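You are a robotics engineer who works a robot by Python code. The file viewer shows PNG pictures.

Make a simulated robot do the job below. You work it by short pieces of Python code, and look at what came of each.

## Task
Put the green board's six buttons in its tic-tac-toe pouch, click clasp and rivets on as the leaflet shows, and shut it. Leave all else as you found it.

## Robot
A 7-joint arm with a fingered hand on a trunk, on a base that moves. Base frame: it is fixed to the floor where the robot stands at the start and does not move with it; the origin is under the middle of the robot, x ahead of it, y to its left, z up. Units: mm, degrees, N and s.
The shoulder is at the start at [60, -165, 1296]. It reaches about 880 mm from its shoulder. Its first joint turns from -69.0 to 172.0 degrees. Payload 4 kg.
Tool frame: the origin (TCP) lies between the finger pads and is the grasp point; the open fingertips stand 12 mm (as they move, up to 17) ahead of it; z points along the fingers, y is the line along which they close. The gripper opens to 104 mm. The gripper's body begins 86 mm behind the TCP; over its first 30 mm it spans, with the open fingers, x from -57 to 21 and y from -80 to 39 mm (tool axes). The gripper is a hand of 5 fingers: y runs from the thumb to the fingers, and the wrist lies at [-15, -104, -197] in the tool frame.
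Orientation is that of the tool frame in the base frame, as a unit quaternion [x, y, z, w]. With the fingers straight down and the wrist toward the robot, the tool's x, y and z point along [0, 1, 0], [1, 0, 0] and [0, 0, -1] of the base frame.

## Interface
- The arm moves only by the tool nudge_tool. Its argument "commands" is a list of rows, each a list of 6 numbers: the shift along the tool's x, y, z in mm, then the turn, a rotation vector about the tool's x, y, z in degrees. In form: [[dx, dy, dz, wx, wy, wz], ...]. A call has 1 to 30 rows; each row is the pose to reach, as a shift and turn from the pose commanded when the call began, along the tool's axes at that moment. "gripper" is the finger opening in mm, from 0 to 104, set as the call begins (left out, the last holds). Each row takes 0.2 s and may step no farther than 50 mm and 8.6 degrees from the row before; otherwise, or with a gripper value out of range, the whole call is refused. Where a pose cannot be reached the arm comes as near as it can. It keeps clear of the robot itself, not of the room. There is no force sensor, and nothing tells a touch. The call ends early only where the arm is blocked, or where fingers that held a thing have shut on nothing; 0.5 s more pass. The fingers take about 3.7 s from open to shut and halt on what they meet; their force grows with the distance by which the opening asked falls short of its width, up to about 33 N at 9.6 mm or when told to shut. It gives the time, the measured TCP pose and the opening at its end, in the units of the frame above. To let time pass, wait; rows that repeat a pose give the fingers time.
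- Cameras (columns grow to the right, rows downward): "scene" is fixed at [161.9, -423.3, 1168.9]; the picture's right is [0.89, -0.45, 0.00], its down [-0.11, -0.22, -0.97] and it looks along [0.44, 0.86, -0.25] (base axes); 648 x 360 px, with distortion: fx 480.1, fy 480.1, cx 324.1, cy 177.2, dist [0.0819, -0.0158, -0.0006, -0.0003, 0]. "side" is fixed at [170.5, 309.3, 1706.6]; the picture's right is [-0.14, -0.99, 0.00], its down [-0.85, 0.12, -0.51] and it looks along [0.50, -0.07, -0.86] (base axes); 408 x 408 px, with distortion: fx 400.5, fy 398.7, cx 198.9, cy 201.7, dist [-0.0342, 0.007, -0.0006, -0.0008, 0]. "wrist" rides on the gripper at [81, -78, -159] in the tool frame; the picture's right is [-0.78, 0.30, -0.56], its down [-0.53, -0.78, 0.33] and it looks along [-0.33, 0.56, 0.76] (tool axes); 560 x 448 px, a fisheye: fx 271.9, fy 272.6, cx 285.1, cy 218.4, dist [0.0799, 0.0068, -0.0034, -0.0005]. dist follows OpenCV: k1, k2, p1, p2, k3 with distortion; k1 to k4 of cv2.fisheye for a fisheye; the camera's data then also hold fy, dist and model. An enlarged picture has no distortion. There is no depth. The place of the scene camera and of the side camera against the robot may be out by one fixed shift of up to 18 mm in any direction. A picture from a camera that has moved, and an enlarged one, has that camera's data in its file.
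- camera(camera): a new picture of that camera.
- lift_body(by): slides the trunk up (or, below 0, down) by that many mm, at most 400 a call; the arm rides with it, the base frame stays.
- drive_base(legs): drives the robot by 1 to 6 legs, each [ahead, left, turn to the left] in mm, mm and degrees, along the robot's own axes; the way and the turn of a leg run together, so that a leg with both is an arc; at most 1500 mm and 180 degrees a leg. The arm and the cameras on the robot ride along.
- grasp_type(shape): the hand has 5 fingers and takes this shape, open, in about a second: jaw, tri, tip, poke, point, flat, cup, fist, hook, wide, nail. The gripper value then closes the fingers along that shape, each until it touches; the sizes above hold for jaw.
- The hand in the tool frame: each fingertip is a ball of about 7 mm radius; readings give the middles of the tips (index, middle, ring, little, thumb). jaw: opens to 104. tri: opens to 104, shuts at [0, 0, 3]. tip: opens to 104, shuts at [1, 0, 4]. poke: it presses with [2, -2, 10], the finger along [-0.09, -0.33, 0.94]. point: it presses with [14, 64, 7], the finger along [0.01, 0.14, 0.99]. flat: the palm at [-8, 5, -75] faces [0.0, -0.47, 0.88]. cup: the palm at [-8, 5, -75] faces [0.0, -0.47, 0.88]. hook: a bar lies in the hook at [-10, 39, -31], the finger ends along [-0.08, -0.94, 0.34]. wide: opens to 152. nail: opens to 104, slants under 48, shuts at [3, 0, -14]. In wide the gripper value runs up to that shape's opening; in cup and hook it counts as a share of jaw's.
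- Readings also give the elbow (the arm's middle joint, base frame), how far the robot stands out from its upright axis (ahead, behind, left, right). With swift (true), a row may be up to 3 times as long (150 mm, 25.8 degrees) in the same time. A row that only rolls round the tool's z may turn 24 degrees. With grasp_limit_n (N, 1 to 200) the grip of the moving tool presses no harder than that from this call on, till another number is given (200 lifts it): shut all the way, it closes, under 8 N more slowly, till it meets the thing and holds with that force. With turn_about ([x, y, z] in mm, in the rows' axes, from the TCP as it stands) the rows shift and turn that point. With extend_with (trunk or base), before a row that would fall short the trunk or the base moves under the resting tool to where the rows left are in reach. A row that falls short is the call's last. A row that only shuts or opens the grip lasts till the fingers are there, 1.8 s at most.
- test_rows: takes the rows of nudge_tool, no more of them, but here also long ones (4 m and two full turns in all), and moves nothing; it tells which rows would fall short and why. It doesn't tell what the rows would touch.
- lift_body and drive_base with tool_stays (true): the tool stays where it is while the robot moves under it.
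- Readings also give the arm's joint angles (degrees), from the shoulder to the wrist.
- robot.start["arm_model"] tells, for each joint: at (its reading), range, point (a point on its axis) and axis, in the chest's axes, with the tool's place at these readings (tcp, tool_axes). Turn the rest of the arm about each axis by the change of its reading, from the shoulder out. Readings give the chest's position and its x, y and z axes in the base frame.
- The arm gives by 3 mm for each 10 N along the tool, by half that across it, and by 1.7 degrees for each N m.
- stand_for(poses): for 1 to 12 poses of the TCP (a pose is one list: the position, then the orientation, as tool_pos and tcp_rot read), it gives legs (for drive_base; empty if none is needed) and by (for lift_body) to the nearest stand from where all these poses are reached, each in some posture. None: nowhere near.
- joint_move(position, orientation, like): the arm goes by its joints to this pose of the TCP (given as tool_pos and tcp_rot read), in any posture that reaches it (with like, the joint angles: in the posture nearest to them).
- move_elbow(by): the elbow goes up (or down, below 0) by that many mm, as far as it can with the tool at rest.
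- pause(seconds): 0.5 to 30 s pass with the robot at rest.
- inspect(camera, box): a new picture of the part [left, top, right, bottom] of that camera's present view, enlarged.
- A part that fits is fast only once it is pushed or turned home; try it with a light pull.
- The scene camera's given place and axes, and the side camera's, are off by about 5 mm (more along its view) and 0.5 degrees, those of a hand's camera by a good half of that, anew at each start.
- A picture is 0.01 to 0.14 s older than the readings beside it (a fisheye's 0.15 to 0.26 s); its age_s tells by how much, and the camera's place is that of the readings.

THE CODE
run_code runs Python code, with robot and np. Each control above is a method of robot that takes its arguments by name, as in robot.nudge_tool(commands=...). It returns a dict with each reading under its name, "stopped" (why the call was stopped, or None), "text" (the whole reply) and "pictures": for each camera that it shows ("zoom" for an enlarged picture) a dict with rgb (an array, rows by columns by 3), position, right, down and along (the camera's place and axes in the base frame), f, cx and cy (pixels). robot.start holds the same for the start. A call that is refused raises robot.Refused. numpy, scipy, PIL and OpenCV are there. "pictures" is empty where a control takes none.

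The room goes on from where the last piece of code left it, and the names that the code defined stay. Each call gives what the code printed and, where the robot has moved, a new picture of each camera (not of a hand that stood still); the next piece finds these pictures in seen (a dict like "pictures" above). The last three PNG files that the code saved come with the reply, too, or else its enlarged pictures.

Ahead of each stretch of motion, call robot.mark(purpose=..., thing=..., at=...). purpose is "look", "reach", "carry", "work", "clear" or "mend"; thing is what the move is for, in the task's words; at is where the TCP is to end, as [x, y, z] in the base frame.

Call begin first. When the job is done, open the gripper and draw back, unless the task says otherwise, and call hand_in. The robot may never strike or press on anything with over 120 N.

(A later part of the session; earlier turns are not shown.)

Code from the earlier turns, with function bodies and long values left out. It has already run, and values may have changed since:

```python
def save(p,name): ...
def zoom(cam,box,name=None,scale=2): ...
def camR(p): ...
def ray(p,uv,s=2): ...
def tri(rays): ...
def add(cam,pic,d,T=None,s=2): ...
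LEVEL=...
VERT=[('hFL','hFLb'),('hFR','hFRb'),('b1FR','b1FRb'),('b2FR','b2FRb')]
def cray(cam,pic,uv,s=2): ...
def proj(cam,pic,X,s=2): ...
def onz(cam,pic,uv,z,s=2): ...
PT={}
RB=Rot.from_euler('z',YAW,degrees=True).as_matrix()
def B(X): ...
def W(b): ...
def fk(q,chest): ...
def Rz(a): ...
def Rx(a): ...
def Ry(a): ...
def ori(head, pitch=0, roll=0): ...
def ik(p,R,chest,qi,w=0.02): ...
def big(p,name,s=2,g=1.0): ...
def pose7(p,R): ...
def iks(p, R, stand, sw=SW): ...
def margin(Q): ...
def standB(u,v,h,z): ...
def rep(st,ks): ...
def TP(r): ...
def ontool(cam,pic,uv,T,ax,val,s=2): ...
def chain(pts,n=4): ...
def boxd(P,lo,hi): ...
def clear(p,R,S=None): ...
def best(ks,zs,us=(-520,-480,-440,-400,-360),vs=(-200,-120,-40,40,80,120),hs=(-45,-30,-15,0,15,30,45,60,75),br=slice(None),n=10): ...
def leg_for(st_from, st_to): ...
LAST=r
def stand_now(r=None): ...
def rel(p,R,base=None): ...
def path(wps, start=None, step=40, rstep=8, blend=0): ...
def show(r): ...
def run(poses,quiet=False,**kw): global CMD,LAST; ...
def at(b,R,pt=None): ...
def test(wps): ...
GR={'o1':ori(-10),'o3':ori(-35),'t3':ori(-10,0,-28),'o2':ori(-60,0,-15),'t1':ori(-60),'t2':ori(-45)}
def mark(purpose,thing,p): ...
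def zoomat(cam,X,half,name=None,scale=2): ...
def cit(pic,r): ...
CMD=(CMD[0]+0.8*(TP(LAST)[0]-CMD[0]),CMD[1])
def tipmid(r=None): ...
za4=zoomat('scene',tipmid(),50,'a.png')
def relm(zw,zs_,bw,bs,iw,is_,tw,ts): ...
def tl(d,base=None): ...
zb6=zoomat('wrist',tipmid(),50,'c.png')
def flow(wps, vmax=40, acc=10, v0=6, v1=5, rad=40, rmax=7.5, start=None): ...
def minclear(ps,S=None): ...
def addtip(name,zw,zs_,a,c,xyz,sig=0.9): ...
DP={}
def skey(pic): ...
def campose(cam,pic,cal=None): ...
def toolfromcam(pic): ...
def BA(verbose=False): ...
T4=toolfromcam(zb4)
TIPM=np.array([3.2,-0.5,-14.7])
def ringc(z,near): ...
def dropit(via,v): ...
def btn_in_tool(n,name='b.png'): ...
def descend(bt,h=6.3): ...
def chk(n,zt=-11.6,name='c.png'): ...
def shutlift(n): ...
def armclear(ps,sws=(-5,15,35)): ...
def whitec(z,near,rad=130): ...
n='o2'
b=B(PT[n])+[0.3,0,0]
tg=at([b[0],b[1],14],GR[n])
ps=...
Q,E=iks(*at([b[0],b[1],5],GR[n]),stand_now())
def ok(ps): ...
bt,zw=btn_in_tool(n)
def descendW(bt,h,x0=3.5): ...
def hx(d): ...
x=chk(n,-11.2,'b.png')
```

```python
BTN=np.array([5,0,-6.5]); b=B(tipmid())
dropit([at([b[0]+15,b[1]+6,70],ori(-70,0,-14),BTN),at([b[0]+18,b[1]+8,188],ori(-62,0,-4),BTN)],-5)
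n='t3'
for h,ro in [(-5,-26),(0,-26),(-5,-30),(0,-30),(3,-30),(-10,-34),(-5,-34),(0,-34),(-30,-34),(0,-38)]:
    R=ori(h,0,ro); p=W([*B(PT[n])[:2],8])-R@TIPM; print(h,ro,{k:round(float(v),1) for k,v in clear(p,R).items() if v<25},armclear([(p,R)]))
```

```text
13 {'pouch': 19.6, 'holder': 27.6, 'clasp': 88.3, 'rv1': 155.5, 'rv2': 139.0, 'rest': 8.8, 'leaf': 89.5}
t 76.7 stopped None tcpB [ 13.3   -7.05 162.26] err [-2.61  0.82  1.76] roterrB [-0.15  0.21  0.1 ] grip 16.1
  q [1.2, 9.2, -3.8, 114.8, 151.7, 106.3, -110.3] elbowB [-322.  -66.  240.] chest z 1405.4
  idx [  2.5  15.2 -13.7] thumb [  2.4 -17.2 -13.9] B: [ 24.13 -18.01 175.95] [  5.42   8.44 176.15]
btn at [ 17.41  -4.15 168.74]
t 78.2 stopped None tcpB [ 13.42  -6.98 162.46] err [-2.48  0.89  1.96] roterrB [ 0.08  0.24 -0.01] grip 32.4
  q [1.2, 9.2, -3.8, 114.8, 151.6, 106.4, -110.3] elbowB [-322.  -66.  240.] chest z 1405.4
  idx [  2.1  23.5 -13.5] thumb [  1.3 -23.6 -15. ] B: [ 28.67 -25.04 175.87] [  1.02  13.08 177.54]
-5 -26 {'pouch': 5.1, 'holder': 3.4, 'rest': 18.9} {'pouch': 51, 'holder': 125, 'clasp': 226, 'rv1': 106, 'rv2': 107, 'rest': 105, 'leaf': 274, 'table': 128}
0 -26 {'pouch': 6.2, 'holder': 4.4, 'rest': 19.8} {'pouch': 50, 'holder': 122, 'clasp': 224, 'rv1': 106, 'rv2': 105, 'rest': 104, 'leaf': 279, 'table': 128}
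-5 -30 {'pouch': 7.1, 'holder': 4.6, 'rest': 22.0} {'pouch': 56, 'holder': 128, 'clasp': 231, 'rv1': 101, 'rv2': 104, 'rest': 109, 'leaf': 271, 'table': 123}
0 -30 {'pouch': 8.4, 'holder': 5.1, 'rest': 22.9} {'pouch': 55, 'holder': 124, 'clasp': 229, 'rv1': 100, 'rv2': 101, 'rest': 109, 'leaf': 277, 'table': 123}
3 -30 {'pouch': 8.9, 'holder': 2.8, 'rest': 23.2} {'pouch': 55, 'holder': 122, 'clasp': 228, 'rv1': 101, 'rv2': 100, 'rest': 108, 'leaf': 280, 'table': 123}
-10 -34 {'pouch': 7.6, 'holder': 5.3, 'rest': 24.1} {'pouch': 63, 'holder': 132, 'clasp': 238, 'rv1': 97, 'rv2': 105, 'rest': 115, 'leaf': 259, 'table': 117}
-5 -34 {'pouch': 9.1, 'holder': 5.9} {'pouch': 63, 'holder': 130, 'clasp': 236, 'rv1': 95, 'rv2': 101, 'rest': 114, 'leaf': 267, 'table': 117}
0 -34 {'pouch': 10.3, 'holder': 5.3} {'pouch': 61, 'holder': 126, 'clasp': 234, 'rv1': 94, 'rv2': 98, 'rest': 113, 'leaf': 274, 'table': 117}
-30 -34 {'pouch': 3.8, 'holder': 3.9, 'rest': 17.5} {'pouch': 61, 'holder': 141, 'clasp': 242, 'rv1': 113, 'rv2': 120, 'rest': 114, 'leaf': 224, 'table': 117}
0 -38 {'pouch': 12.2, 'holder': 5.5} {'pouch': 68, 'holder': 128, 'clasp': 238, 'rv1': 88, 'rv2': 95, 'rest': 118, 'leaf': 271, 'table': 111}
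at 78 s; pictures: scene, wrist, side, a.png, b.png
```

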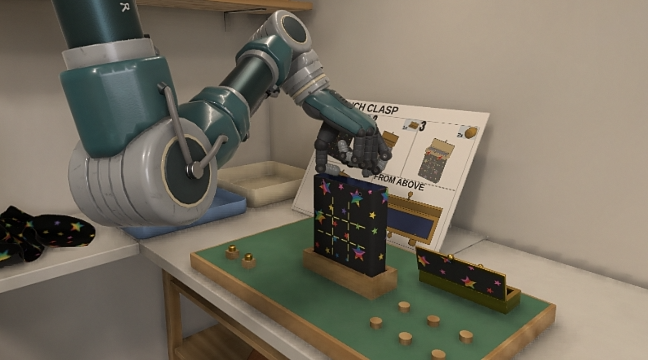

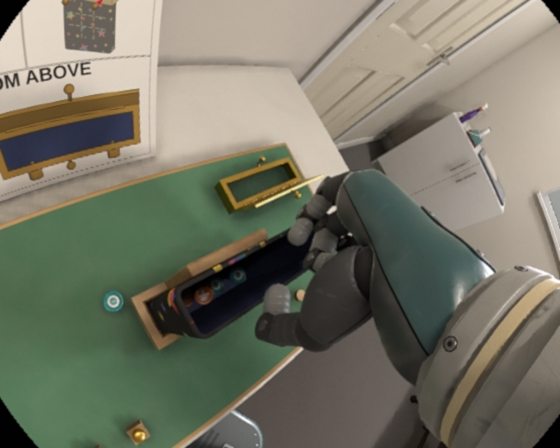

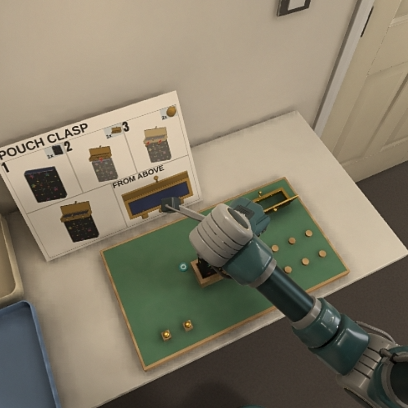

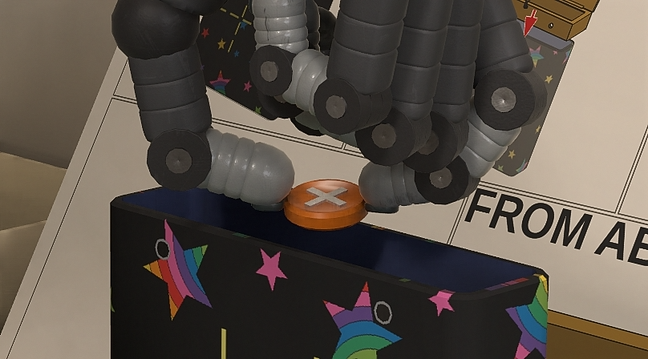

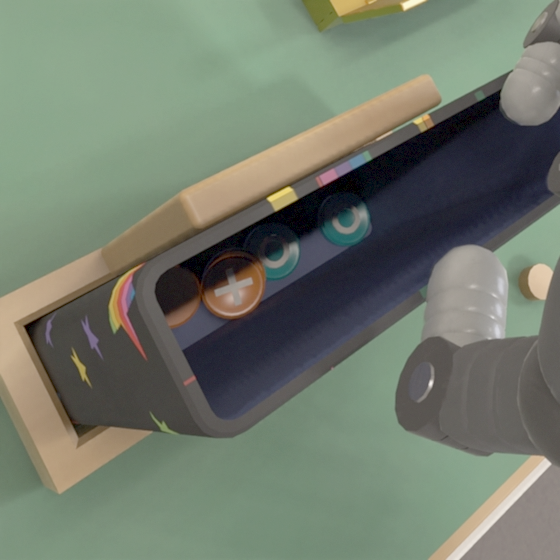

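```python
GR[n]=ori(-3,0,-28); b=B(PT[n])+[0.8,0.5,0]; tg=at([b[0],b[1],14],GR[n])
ps=flow([tl([0,0,-16]),at([b[0],b[1]+45,188],ori(-28,0,-12)),at([b[0],b[1]+25,60],ori(-5,0,-27)),tg],vmax=40,acc=10,v0=8,v1=3,rad=22)
print(len(ps),minclear(ps[1:]),armclear(ps)); Q,E=iks(*at([b[0],b[1],5],GR[n]),stand_now()); print(Q[0][10])
assert ok(ps+[at([b[0],b[1],4],GR[n])]) and min(minclear(ps[1:]).values())>3.5
mark('reach','button',tg[0]); run(ps)
bt,zw=btn_in_tool(n); zs_=zoomat('side',tipmid(),45,'a.png')
```

```text
14 {'pouch': 7.7, 'holder': 7.8, 'clasp': 124.1, 'rv1': 82.3, 'rv2': 68.9, 'rest': 21.7, 'leaf': 111.2} {'pouch': 54, 'holder': 130, 'clasp': 229, 'rv1': 109, 'rv2': 110, 'rest': 109, 'leaf': 277, 'table': 132}
[   8.71    4.22  -19.35   74.1   141.32   71.94 -136.85]
t 81.3 stopped None tcpB [52.46 85.11  1.96] err [-2.06  0.9  -0.56] roterrB [ 0.16 -0.04 -0.21] grip 32.5
  q [12.1, 12.8, -32.2, 76.9, 151.4, 79.1, -129.5] elbowB [-264.  -59.  253.] chest z 1406.1
  idx [  2.1  23.5 -13.5] thumb [  1.3 -23.6 -15. ] B: [76.37 91.94 12.93] [29.34 94.57 14.61]
t3 px (array([486.78, 499.12]), np.int64(9570), np.float64(58.69337332914116)) in tool [ 5.33  3.93 -4.92] expected [ 7.18 -1.27 -6.07]
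at 81 s; pictures: scene, wrist, side, b.png, a.png
```

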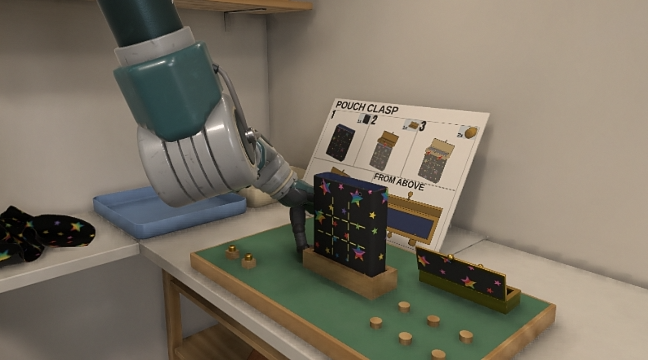

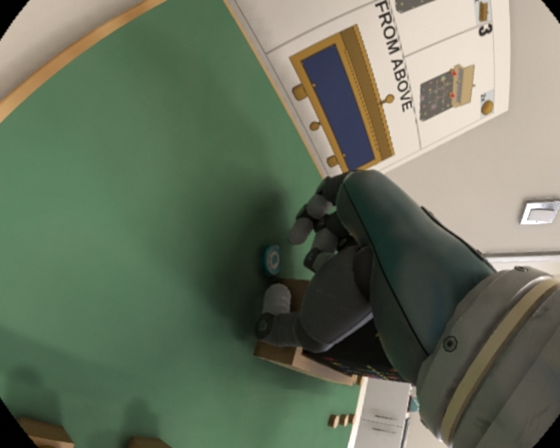

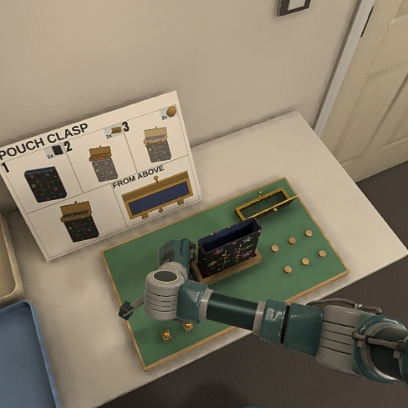

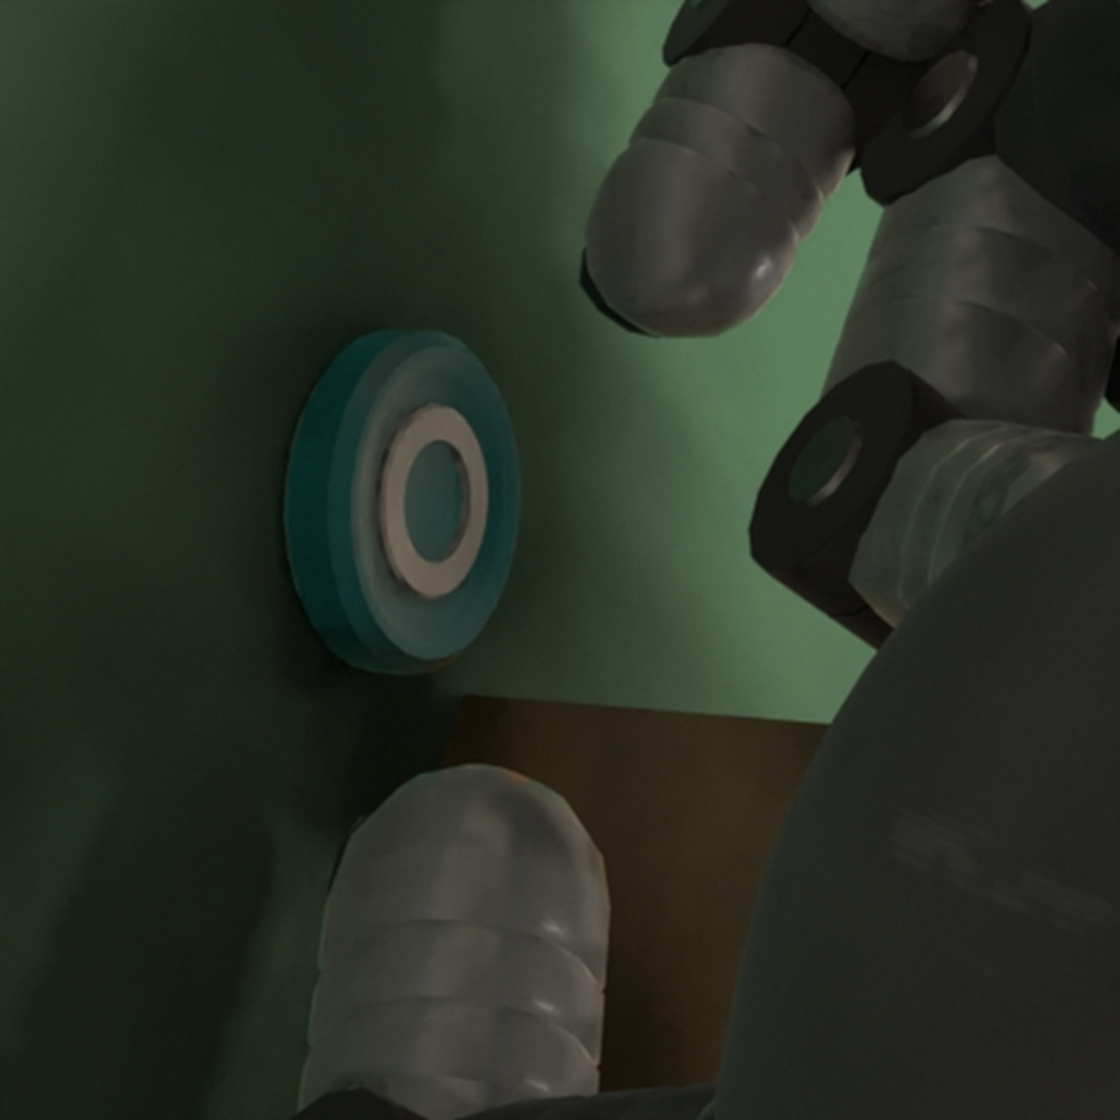

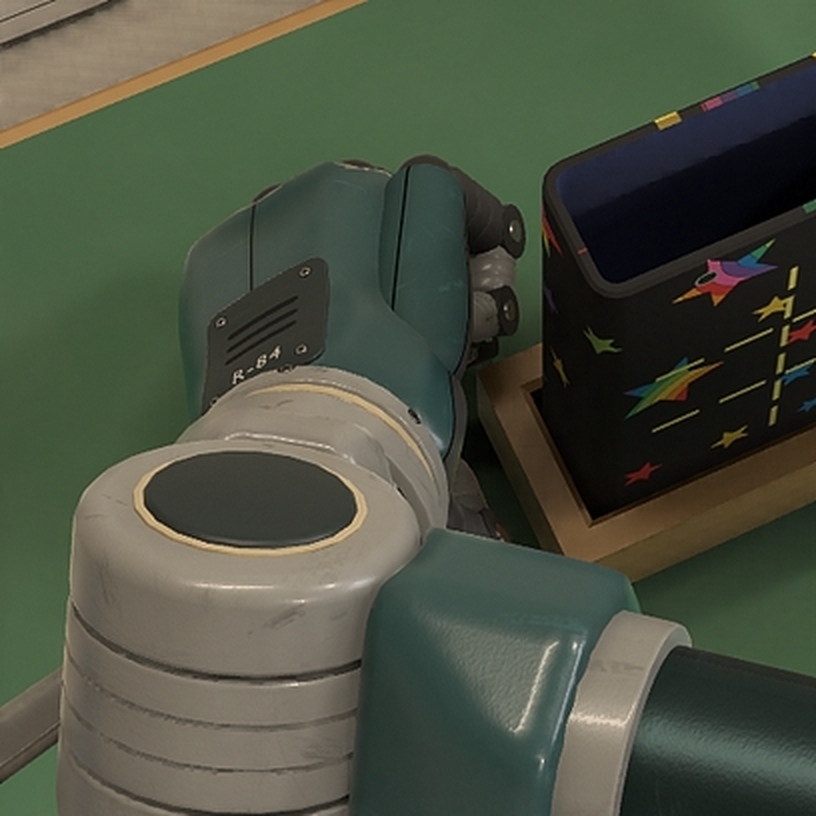

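```python
Tc=toolfromcam(zw); dz=np.mean([CMD[0][2]-0.4,TP(LAST)[0][2],Tc[0][2]])-Tc[0][2]
bt=Tc[1].T@(onz('wrist',zw,(435,501),PT[n][2]-dz)-Tc[0]); print(dz,bt)
descendW(bt,6.6,2.1)
zw=zoomat('wrist',tipmid(),50,'b.png'); cit(zw,LAST)
```

```text
-1.2596302971004434 [ 9.87  0.64 -7.34]
corr [ 1.42  3.33 -8.04]
t 82.2 stopped None tcpB [54.83 88.16 -4.24] err [-1.11  0.62  1.28] roterrB [-0.02 -0.03 -0.29] grip 32.6
  q [12.9, 12.0, -32.4, 74.4, 151.0, 77.9, -128.7] elbowB [-262.  -55.  253.] chest z 1406.1
  idx [  2.1  23.5 -13.5] thumb [  1.3 -23.6 -15. ] B: [78.75 94.99  6.71] [31.73 97.69  8.38]
at 82 s; pictures: scene, wrist, side, b.png
```

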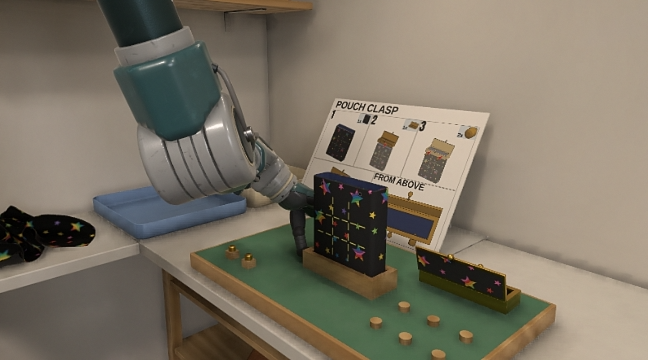

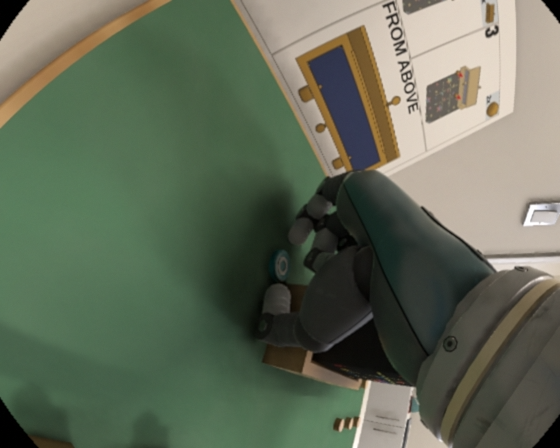

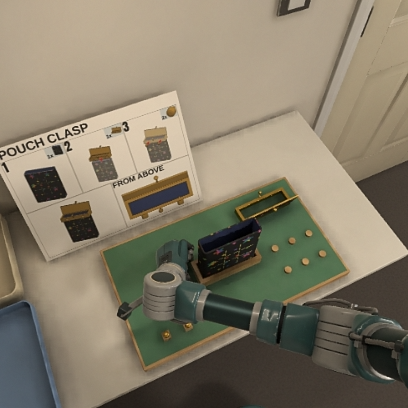

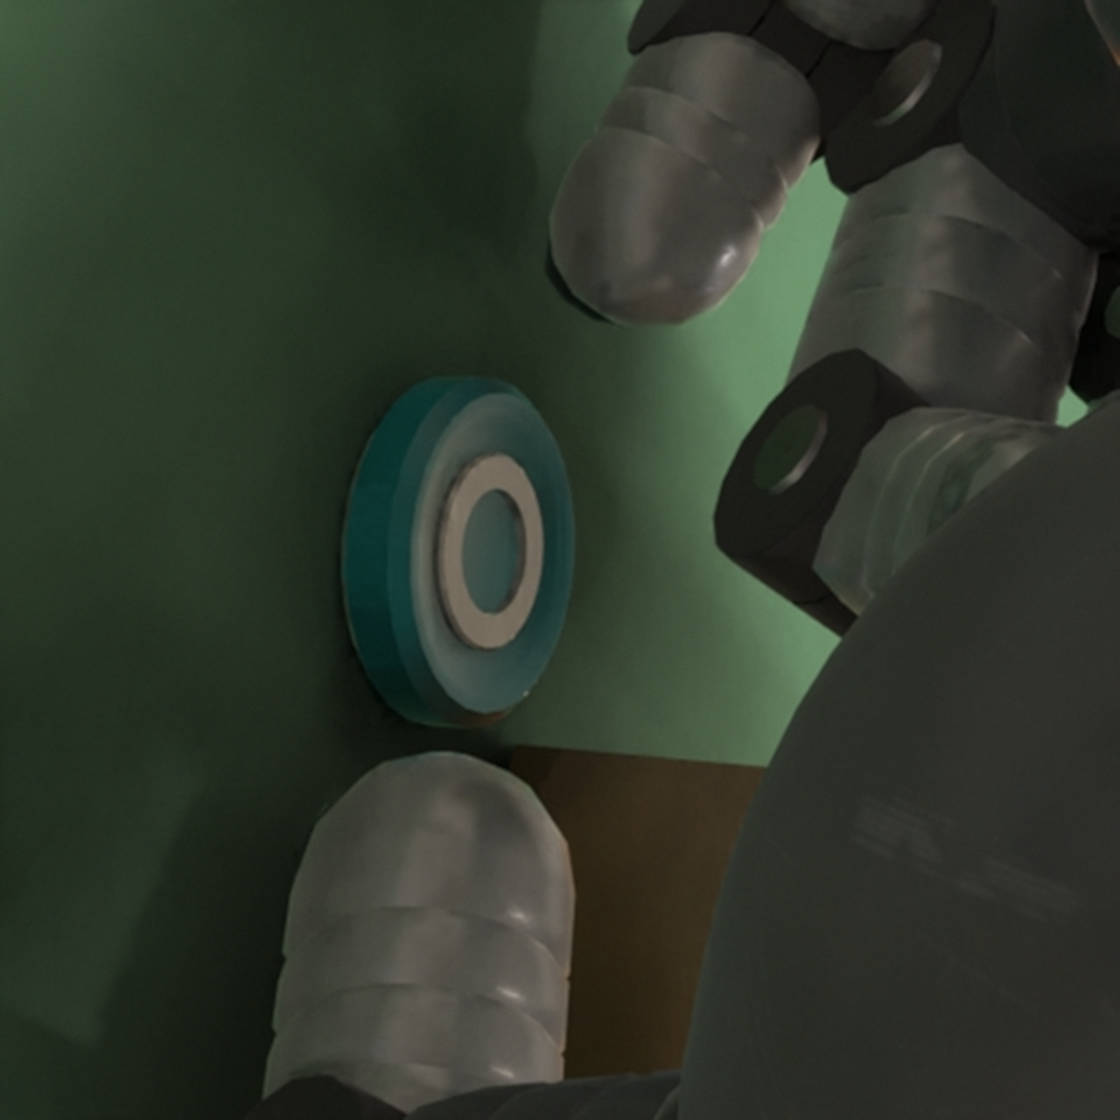

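```python
Tc=toolfromcam(zw)
for h in (7.5,8.5,9.5):
    tp=Tc[0]+Tc[1]@np.array([2.9,-0.6,-14.7]); x=onz('wrist',zw,(492,551),tp[2]-h+4.5); print(h,(x-tp)@RB,'tip z by cam',B(tp)[2])
zp1=zoomat('wrist',PT['hFLb'],50,'a.png'); zp2=zoom('wrist',[0,290,175,448],'b.png'); zp3=zoomat('scene',PT['hFL']+[0,10,-5],40,'c.png')
print(proj('wrist',zp1,[PT['hFLb'],PT['hFL']]),proj('wrist',zp2,[PT['b1BR']-[0,0,12.6],PT['b2BR']-[0,0,12.6],PT['b2BL']-[0,0,12.6]]),proj('wrist',zw,[PT['hBL']-[0,0,30.3],PT['t3']]))
pj=ontool('scene',za4,(397,397),T4,0,-6); print(pj,proj('scene',zp3,Tc[0]+Tc[1]@pj))
```

```text
7.5 [-1.64  0.82 -3.  ] tip z by cam 8.120756154275796
8.5 [-0.93 -0.66 -4.  ] tip z by cam 8.120756154275796
9.5 [-0.22 -2.14 -5.  ] tip z by cam 8.120756154275796
[[581.73 503.86]
 [959.93 622.56]] [[598.97 597.12]
 [971.72 509.91]
 [876.63 531.04]] [[558.44 784.25]
 [532.56 584.17]]
[ -6.   -43.33 -18.14] [[735.09 378.5 ]]
at 82 s; pictures: a.png, b.png, c.png
```

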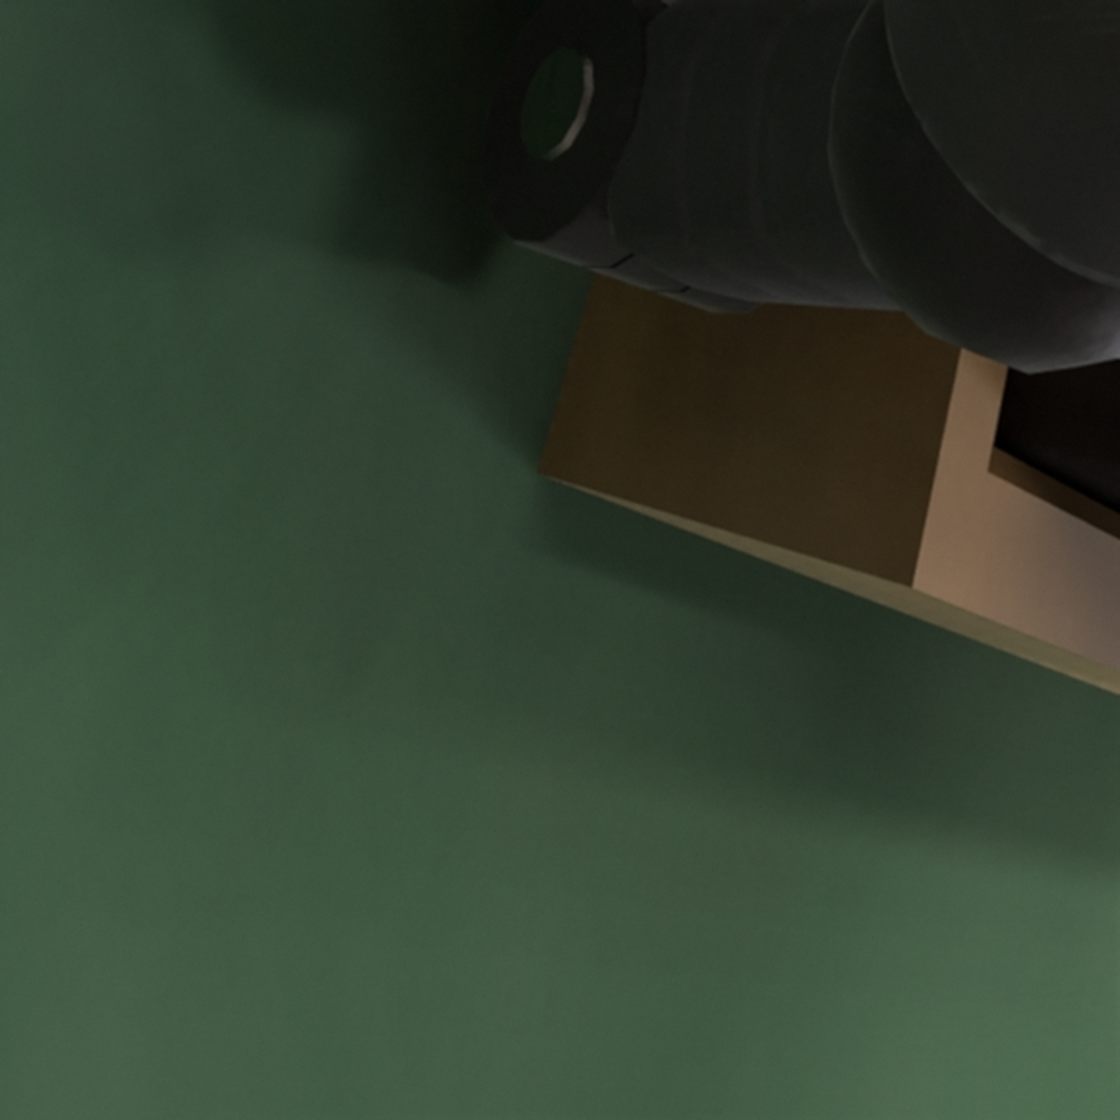

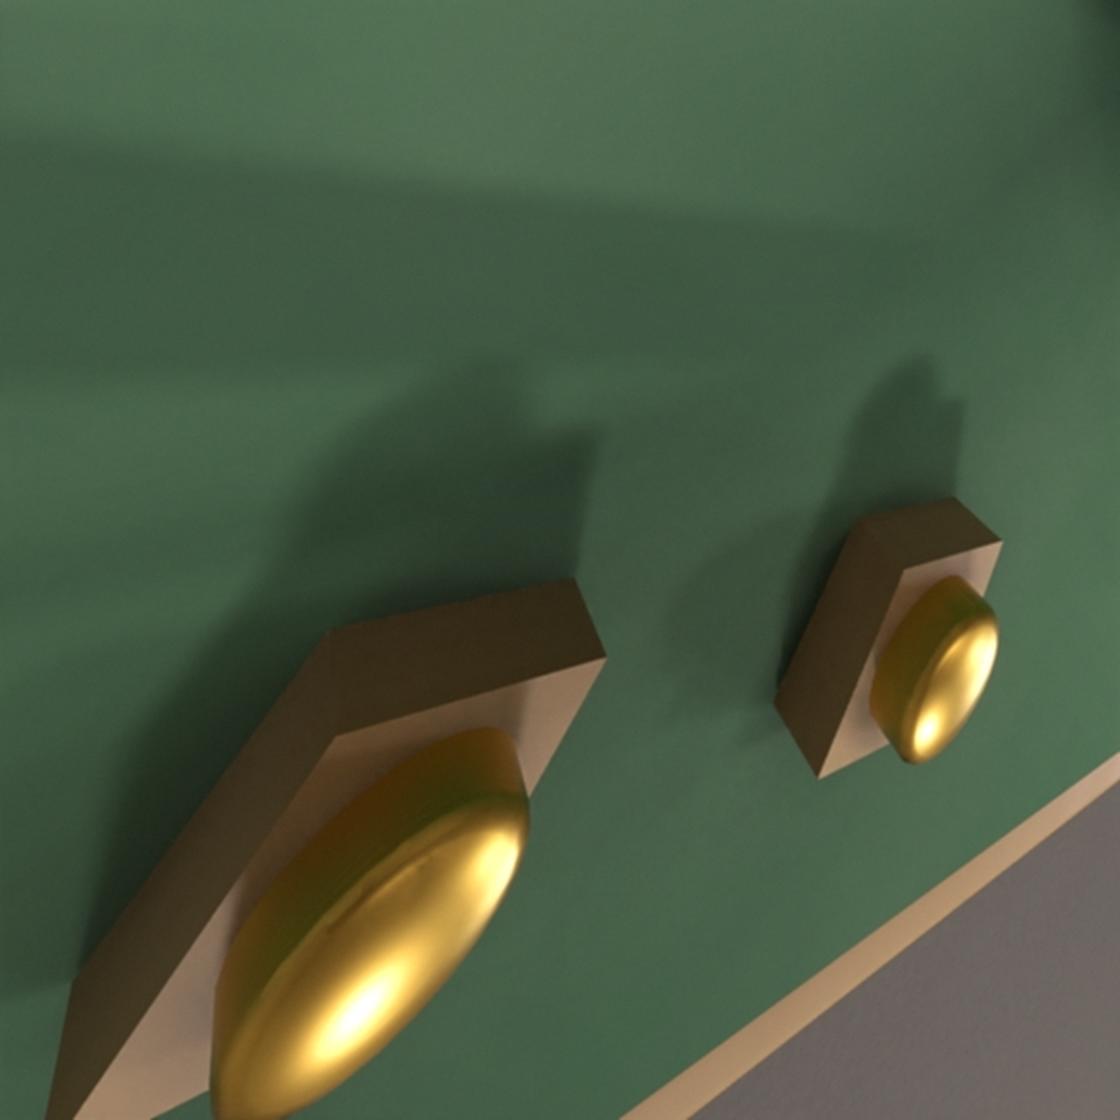

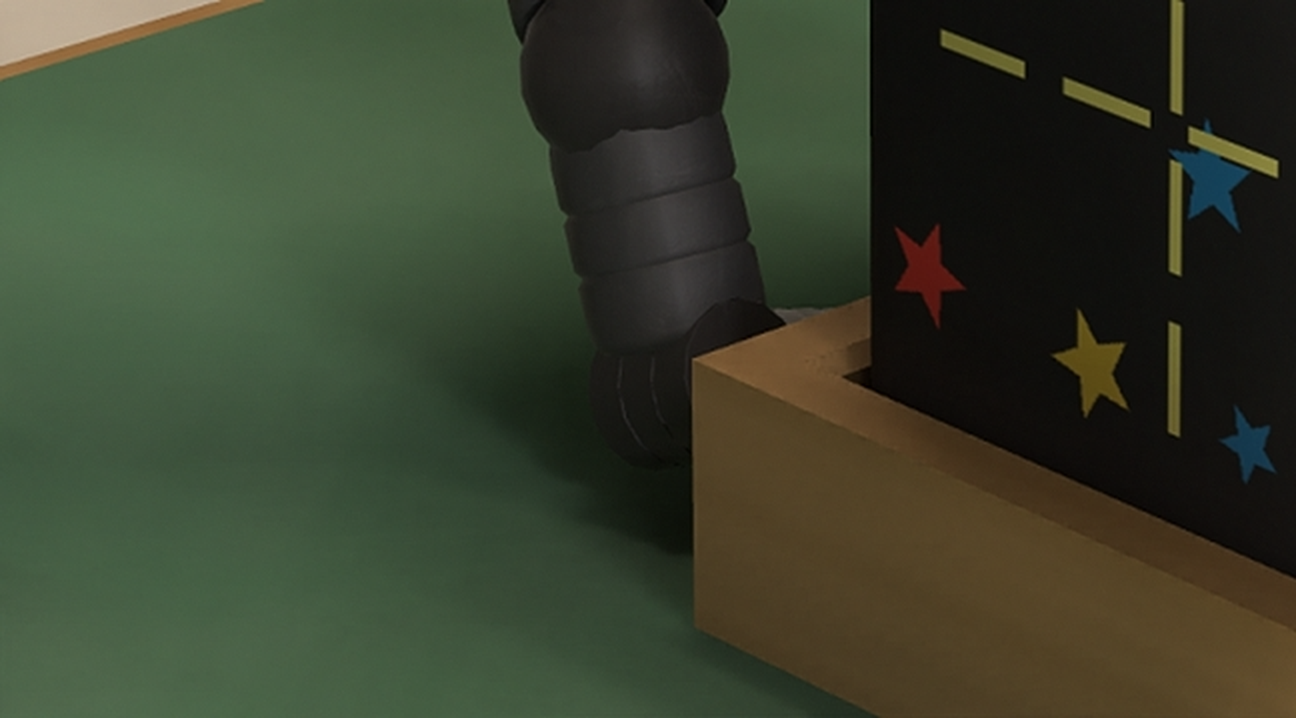

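```python
add('wrist',zp1,dict(hFLb=(538,471),hFL=(913,587)));add('wrist',zp2,dict(b1BR=(607,657),b1BL=(335,737),b2BR=(1003,540),b2BL=(905,570),b2FL=(819,779)));add('wrist',zw,dict(t3=(492,551),hBLb=(513,746)));add('scene',zp3,dict(hFL=(692,358),hFLb=(695,627),red2=(929,273)))
LEVEL[2].append('hBLb');VERT.append(('hBL','hBLb'))
BA(); print(DP[skey(zw)])
Tc=toolfromcam(zw); tp=Tc[0]+Tc[1]@np.array([2.9,-0.6,-14.7]); print(B(tp),B(PT['t3']))
print(ontool('wrist',zb6,(606,312),toolfromcam(zb6),2,-14.5),ontool('wrist',zb6,(457,797),toolfromcam(zb6),2,-15.5))
```

```text
{'scene': array([-3.29, -9.18,  1.61, -0.01, -0.35, -0.33]), 'side': array([-5.54, -0.14, -8.95,  0.37, -0.04, -0.  ]), 'wrist': array([ 1.63, -0.33, -0.6 ,  0.17,  0.12,  0.15])} cost 68.25966653279468 origin [494.93 197.4  827.9 ] yaw 16.686973054197253 bad []
[ 1.64  1.13  0.05 -0.1   0.11 -0.05]
[53.51 97.21 10.62] [53.7  93.58  4.69]
[  2.32  17.   -14.5 ] [  2.21 -17.34 -15.5 ]
at 82 s; pictures: none, as the robot has not moved
```

```python
def bl(d,base=None): b=base or CMD; return (b[0]+RB@np.array(d,float),b[1])
run([bl([0,-1.4,-0.3])]+[bl([0,-1.4,-1.5])]*7,gripper=0,grasp_limit_n=5)
zw2=zoomat('wrist',tipmid(),50,'b.png'); cit(zw2,LAST); zp4=zoomat('scene',PT['hFL']+[0,10,-5],40,'c.png')
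```

```text
t 84.0 stopped None tcpB [53.91 87.13 -4.9 ] err [-1.71  1.05  1.28] roterrB [ 0.22 -0.13 -0.19] grip 17.6
  q [12.9, 12.1, -32.3, 74.3, 151.0, 77.5, -128.6] elbowB [-262.  -55.  255.] chest z 1405.3
  idx [  3.   14.8 -14.2] thumb [  1.9 -16.6 -15.3] B: [69.18 95.56  6.29] [37.8  96.85  7.71]
at 84 s; pictures: scene, wrist, side, b.png, c.png
```

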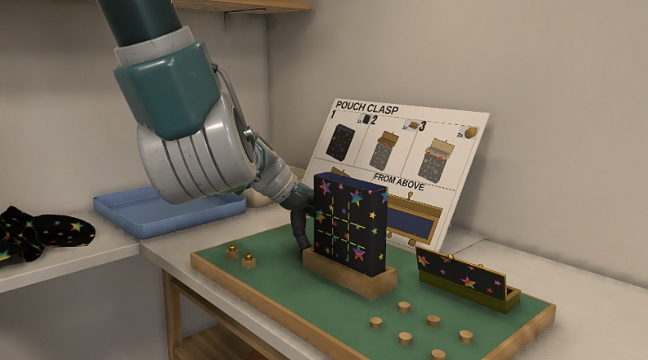

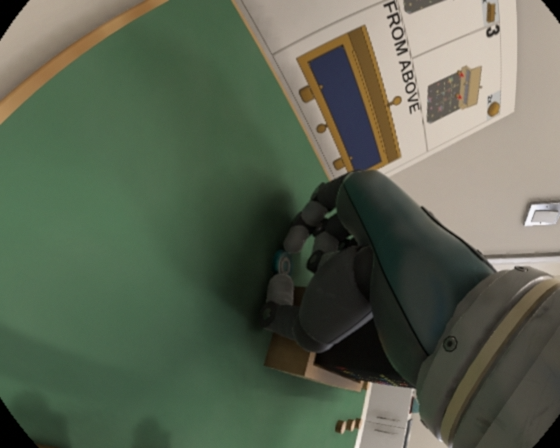

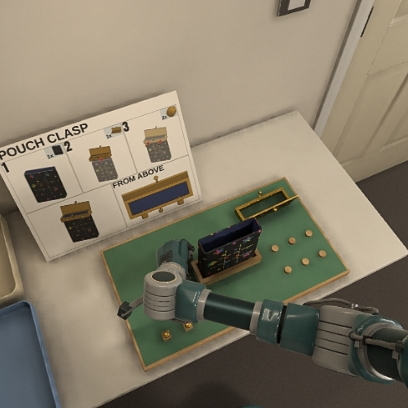

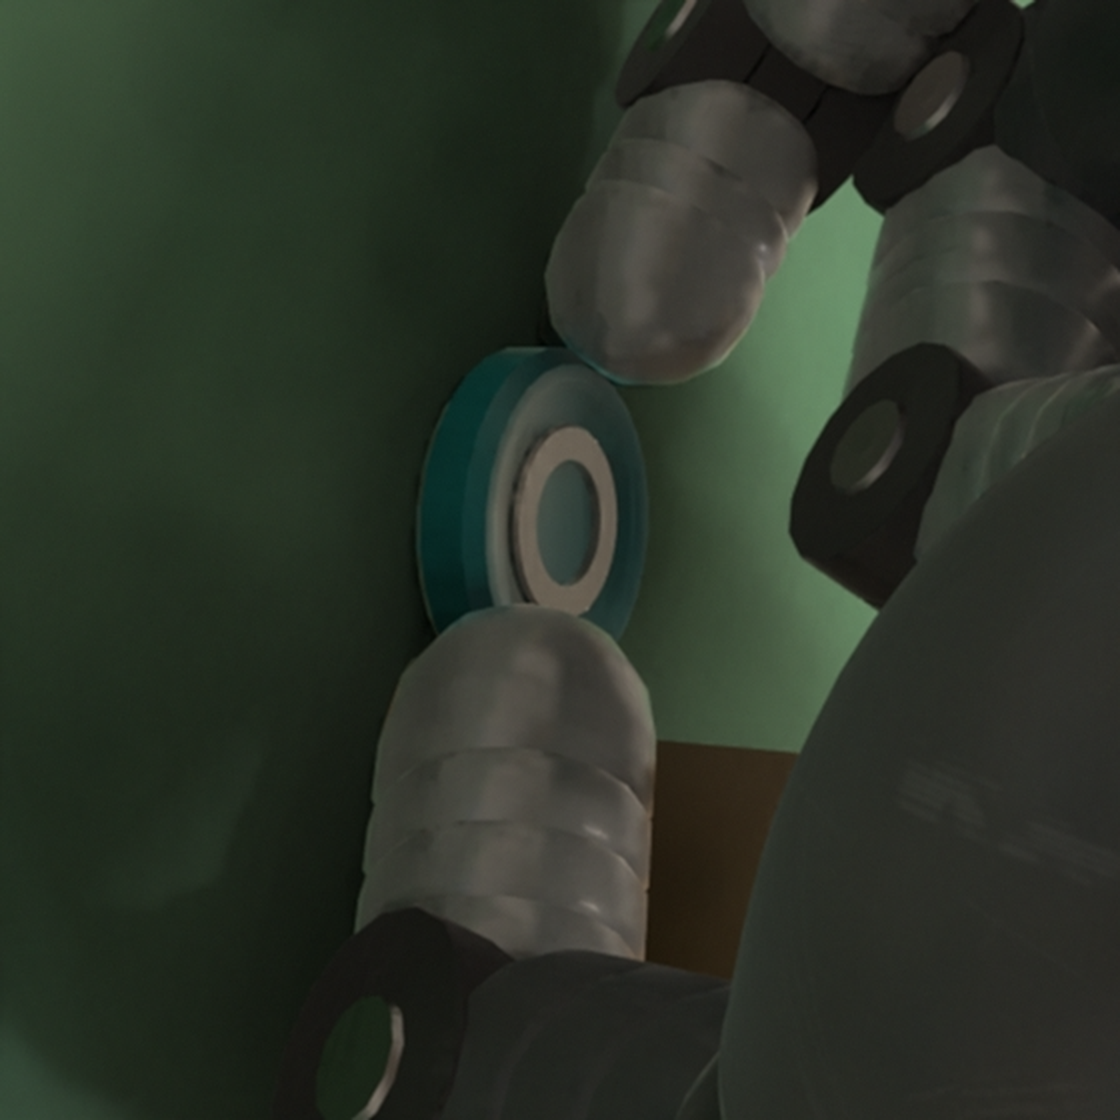

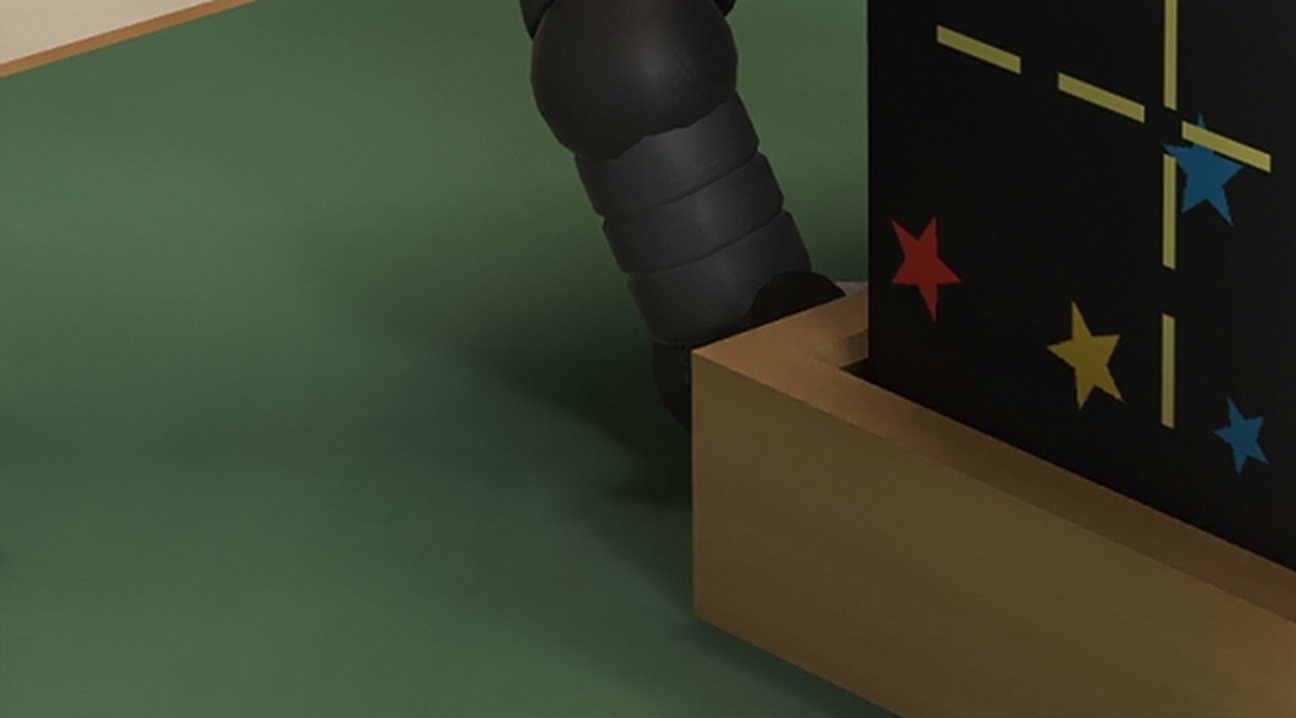

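```python
mark('carry','button',W([18,0,160]))
run([bl([0,s,h]) for s,h in ((0,1),(0,2.5),(0,4.5),(1,7.5),(3,12))])
zw2=zoomat('wrist',tipmid(),50,'b.png',1); cit(zw2,LAST)
```

```text
t 85.4 stopped None tcpB [53.83 88.61  6.  ] err [-1.79 -0.46  0.18] roterrB [ 0.14 -0.01 -0.13] grip 15.9
  q [12.7, 12.2, -32.1, 76.3, 151.3, 79.2, -129.8] elbowB [-260.  -53.  253.] chest z 1405.4
  idx [  2.9  15.4 -13. ] thumb [  3.  -17.3 -14.9] B: [69.68 96.4  16.14] [37.08 99.15 17.77]
at 85 s; pictures: scene, wrist, side, b.png
```

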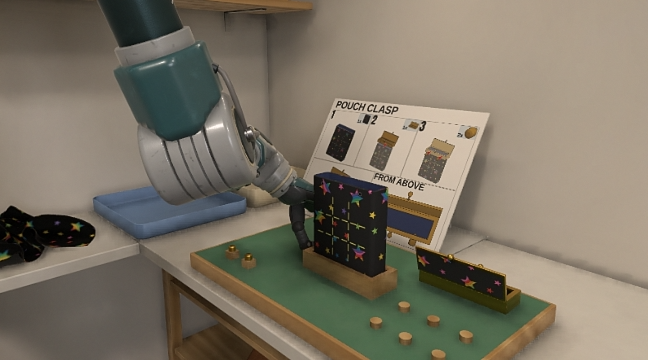

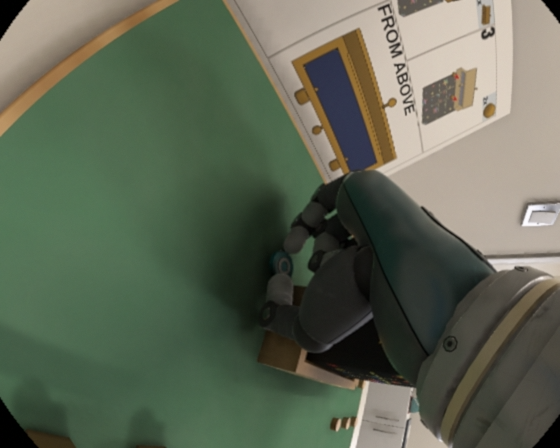

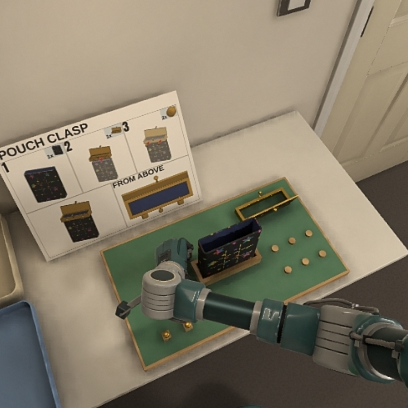

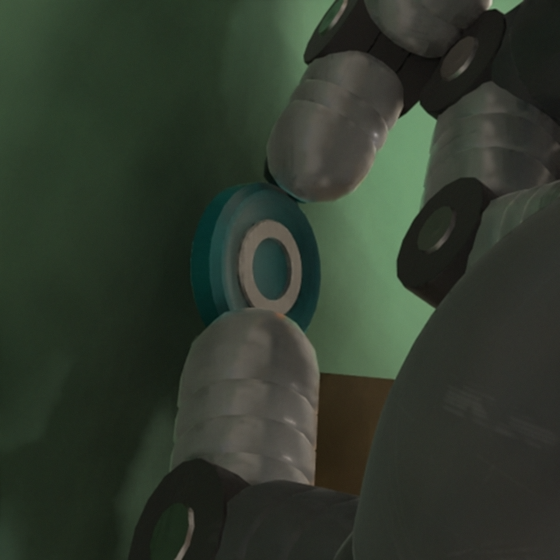

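```python
BTN=np.array([4.2,0,-6.]); b=B(tipmid())
dropit([at([b[0],b[1]+20,60],ori(-5,0,-27),BTN),at([b[0]-5,b[1]+35,188],ori(-28,0,-12),BTN)],-38)
z=zoomat('wrist',W([18,0,5]),55); big(z,'b.png',2,0.5)
```

```text
15 {'pouch': 12.2, 'holder': 15.6, 'clasp': 115.0, 'rv1': 90.9, 'rv2': 69.8, 'rest': 28.9, 'leaf': 115.2}
t 88.6 stopped None tcpB [ 15.44 -39.46 162.  ] err [-1.12  0.95  1.  ] roterrB [-0.11 -0.02  0.2 ] grip 15.1
  q [-1.3, 11.5, 0.4, 116.4, 154.7, 104.1, -112.1] elbowB [-331.  -88.  245.] chest z 1406.4
  idx [  2.9  15.4 -13. ] thumb [  3.6 -17.5 -13.4] B: [ 26.68 -50.35 175.02] [  8.29 -23.06 175.36]
btn at [ 18.87 -37.03 167.99]
t 90.2 stopped None tcpB [ 15.34 -39.43 162.1 ] err [-1.22  0.98  1.1 ] roterrB [-0.11 -0.02  0.2 ] grip 32.8
  q [-1.2, 11.5, 0.3, 116.4, 154.7, 104.2, -112.1] elbowB [-331.  -88.  245.] chest z 1406.4
  idx [  2.2  23.3 -13.9] thumb [  2.2 -24.  -15.1] B: [ 30.57 -57.17 176.04] [  3.3  -18.52 177.15]
at 90 s; pictures: scene, wrist, side, a.png, b.png
```

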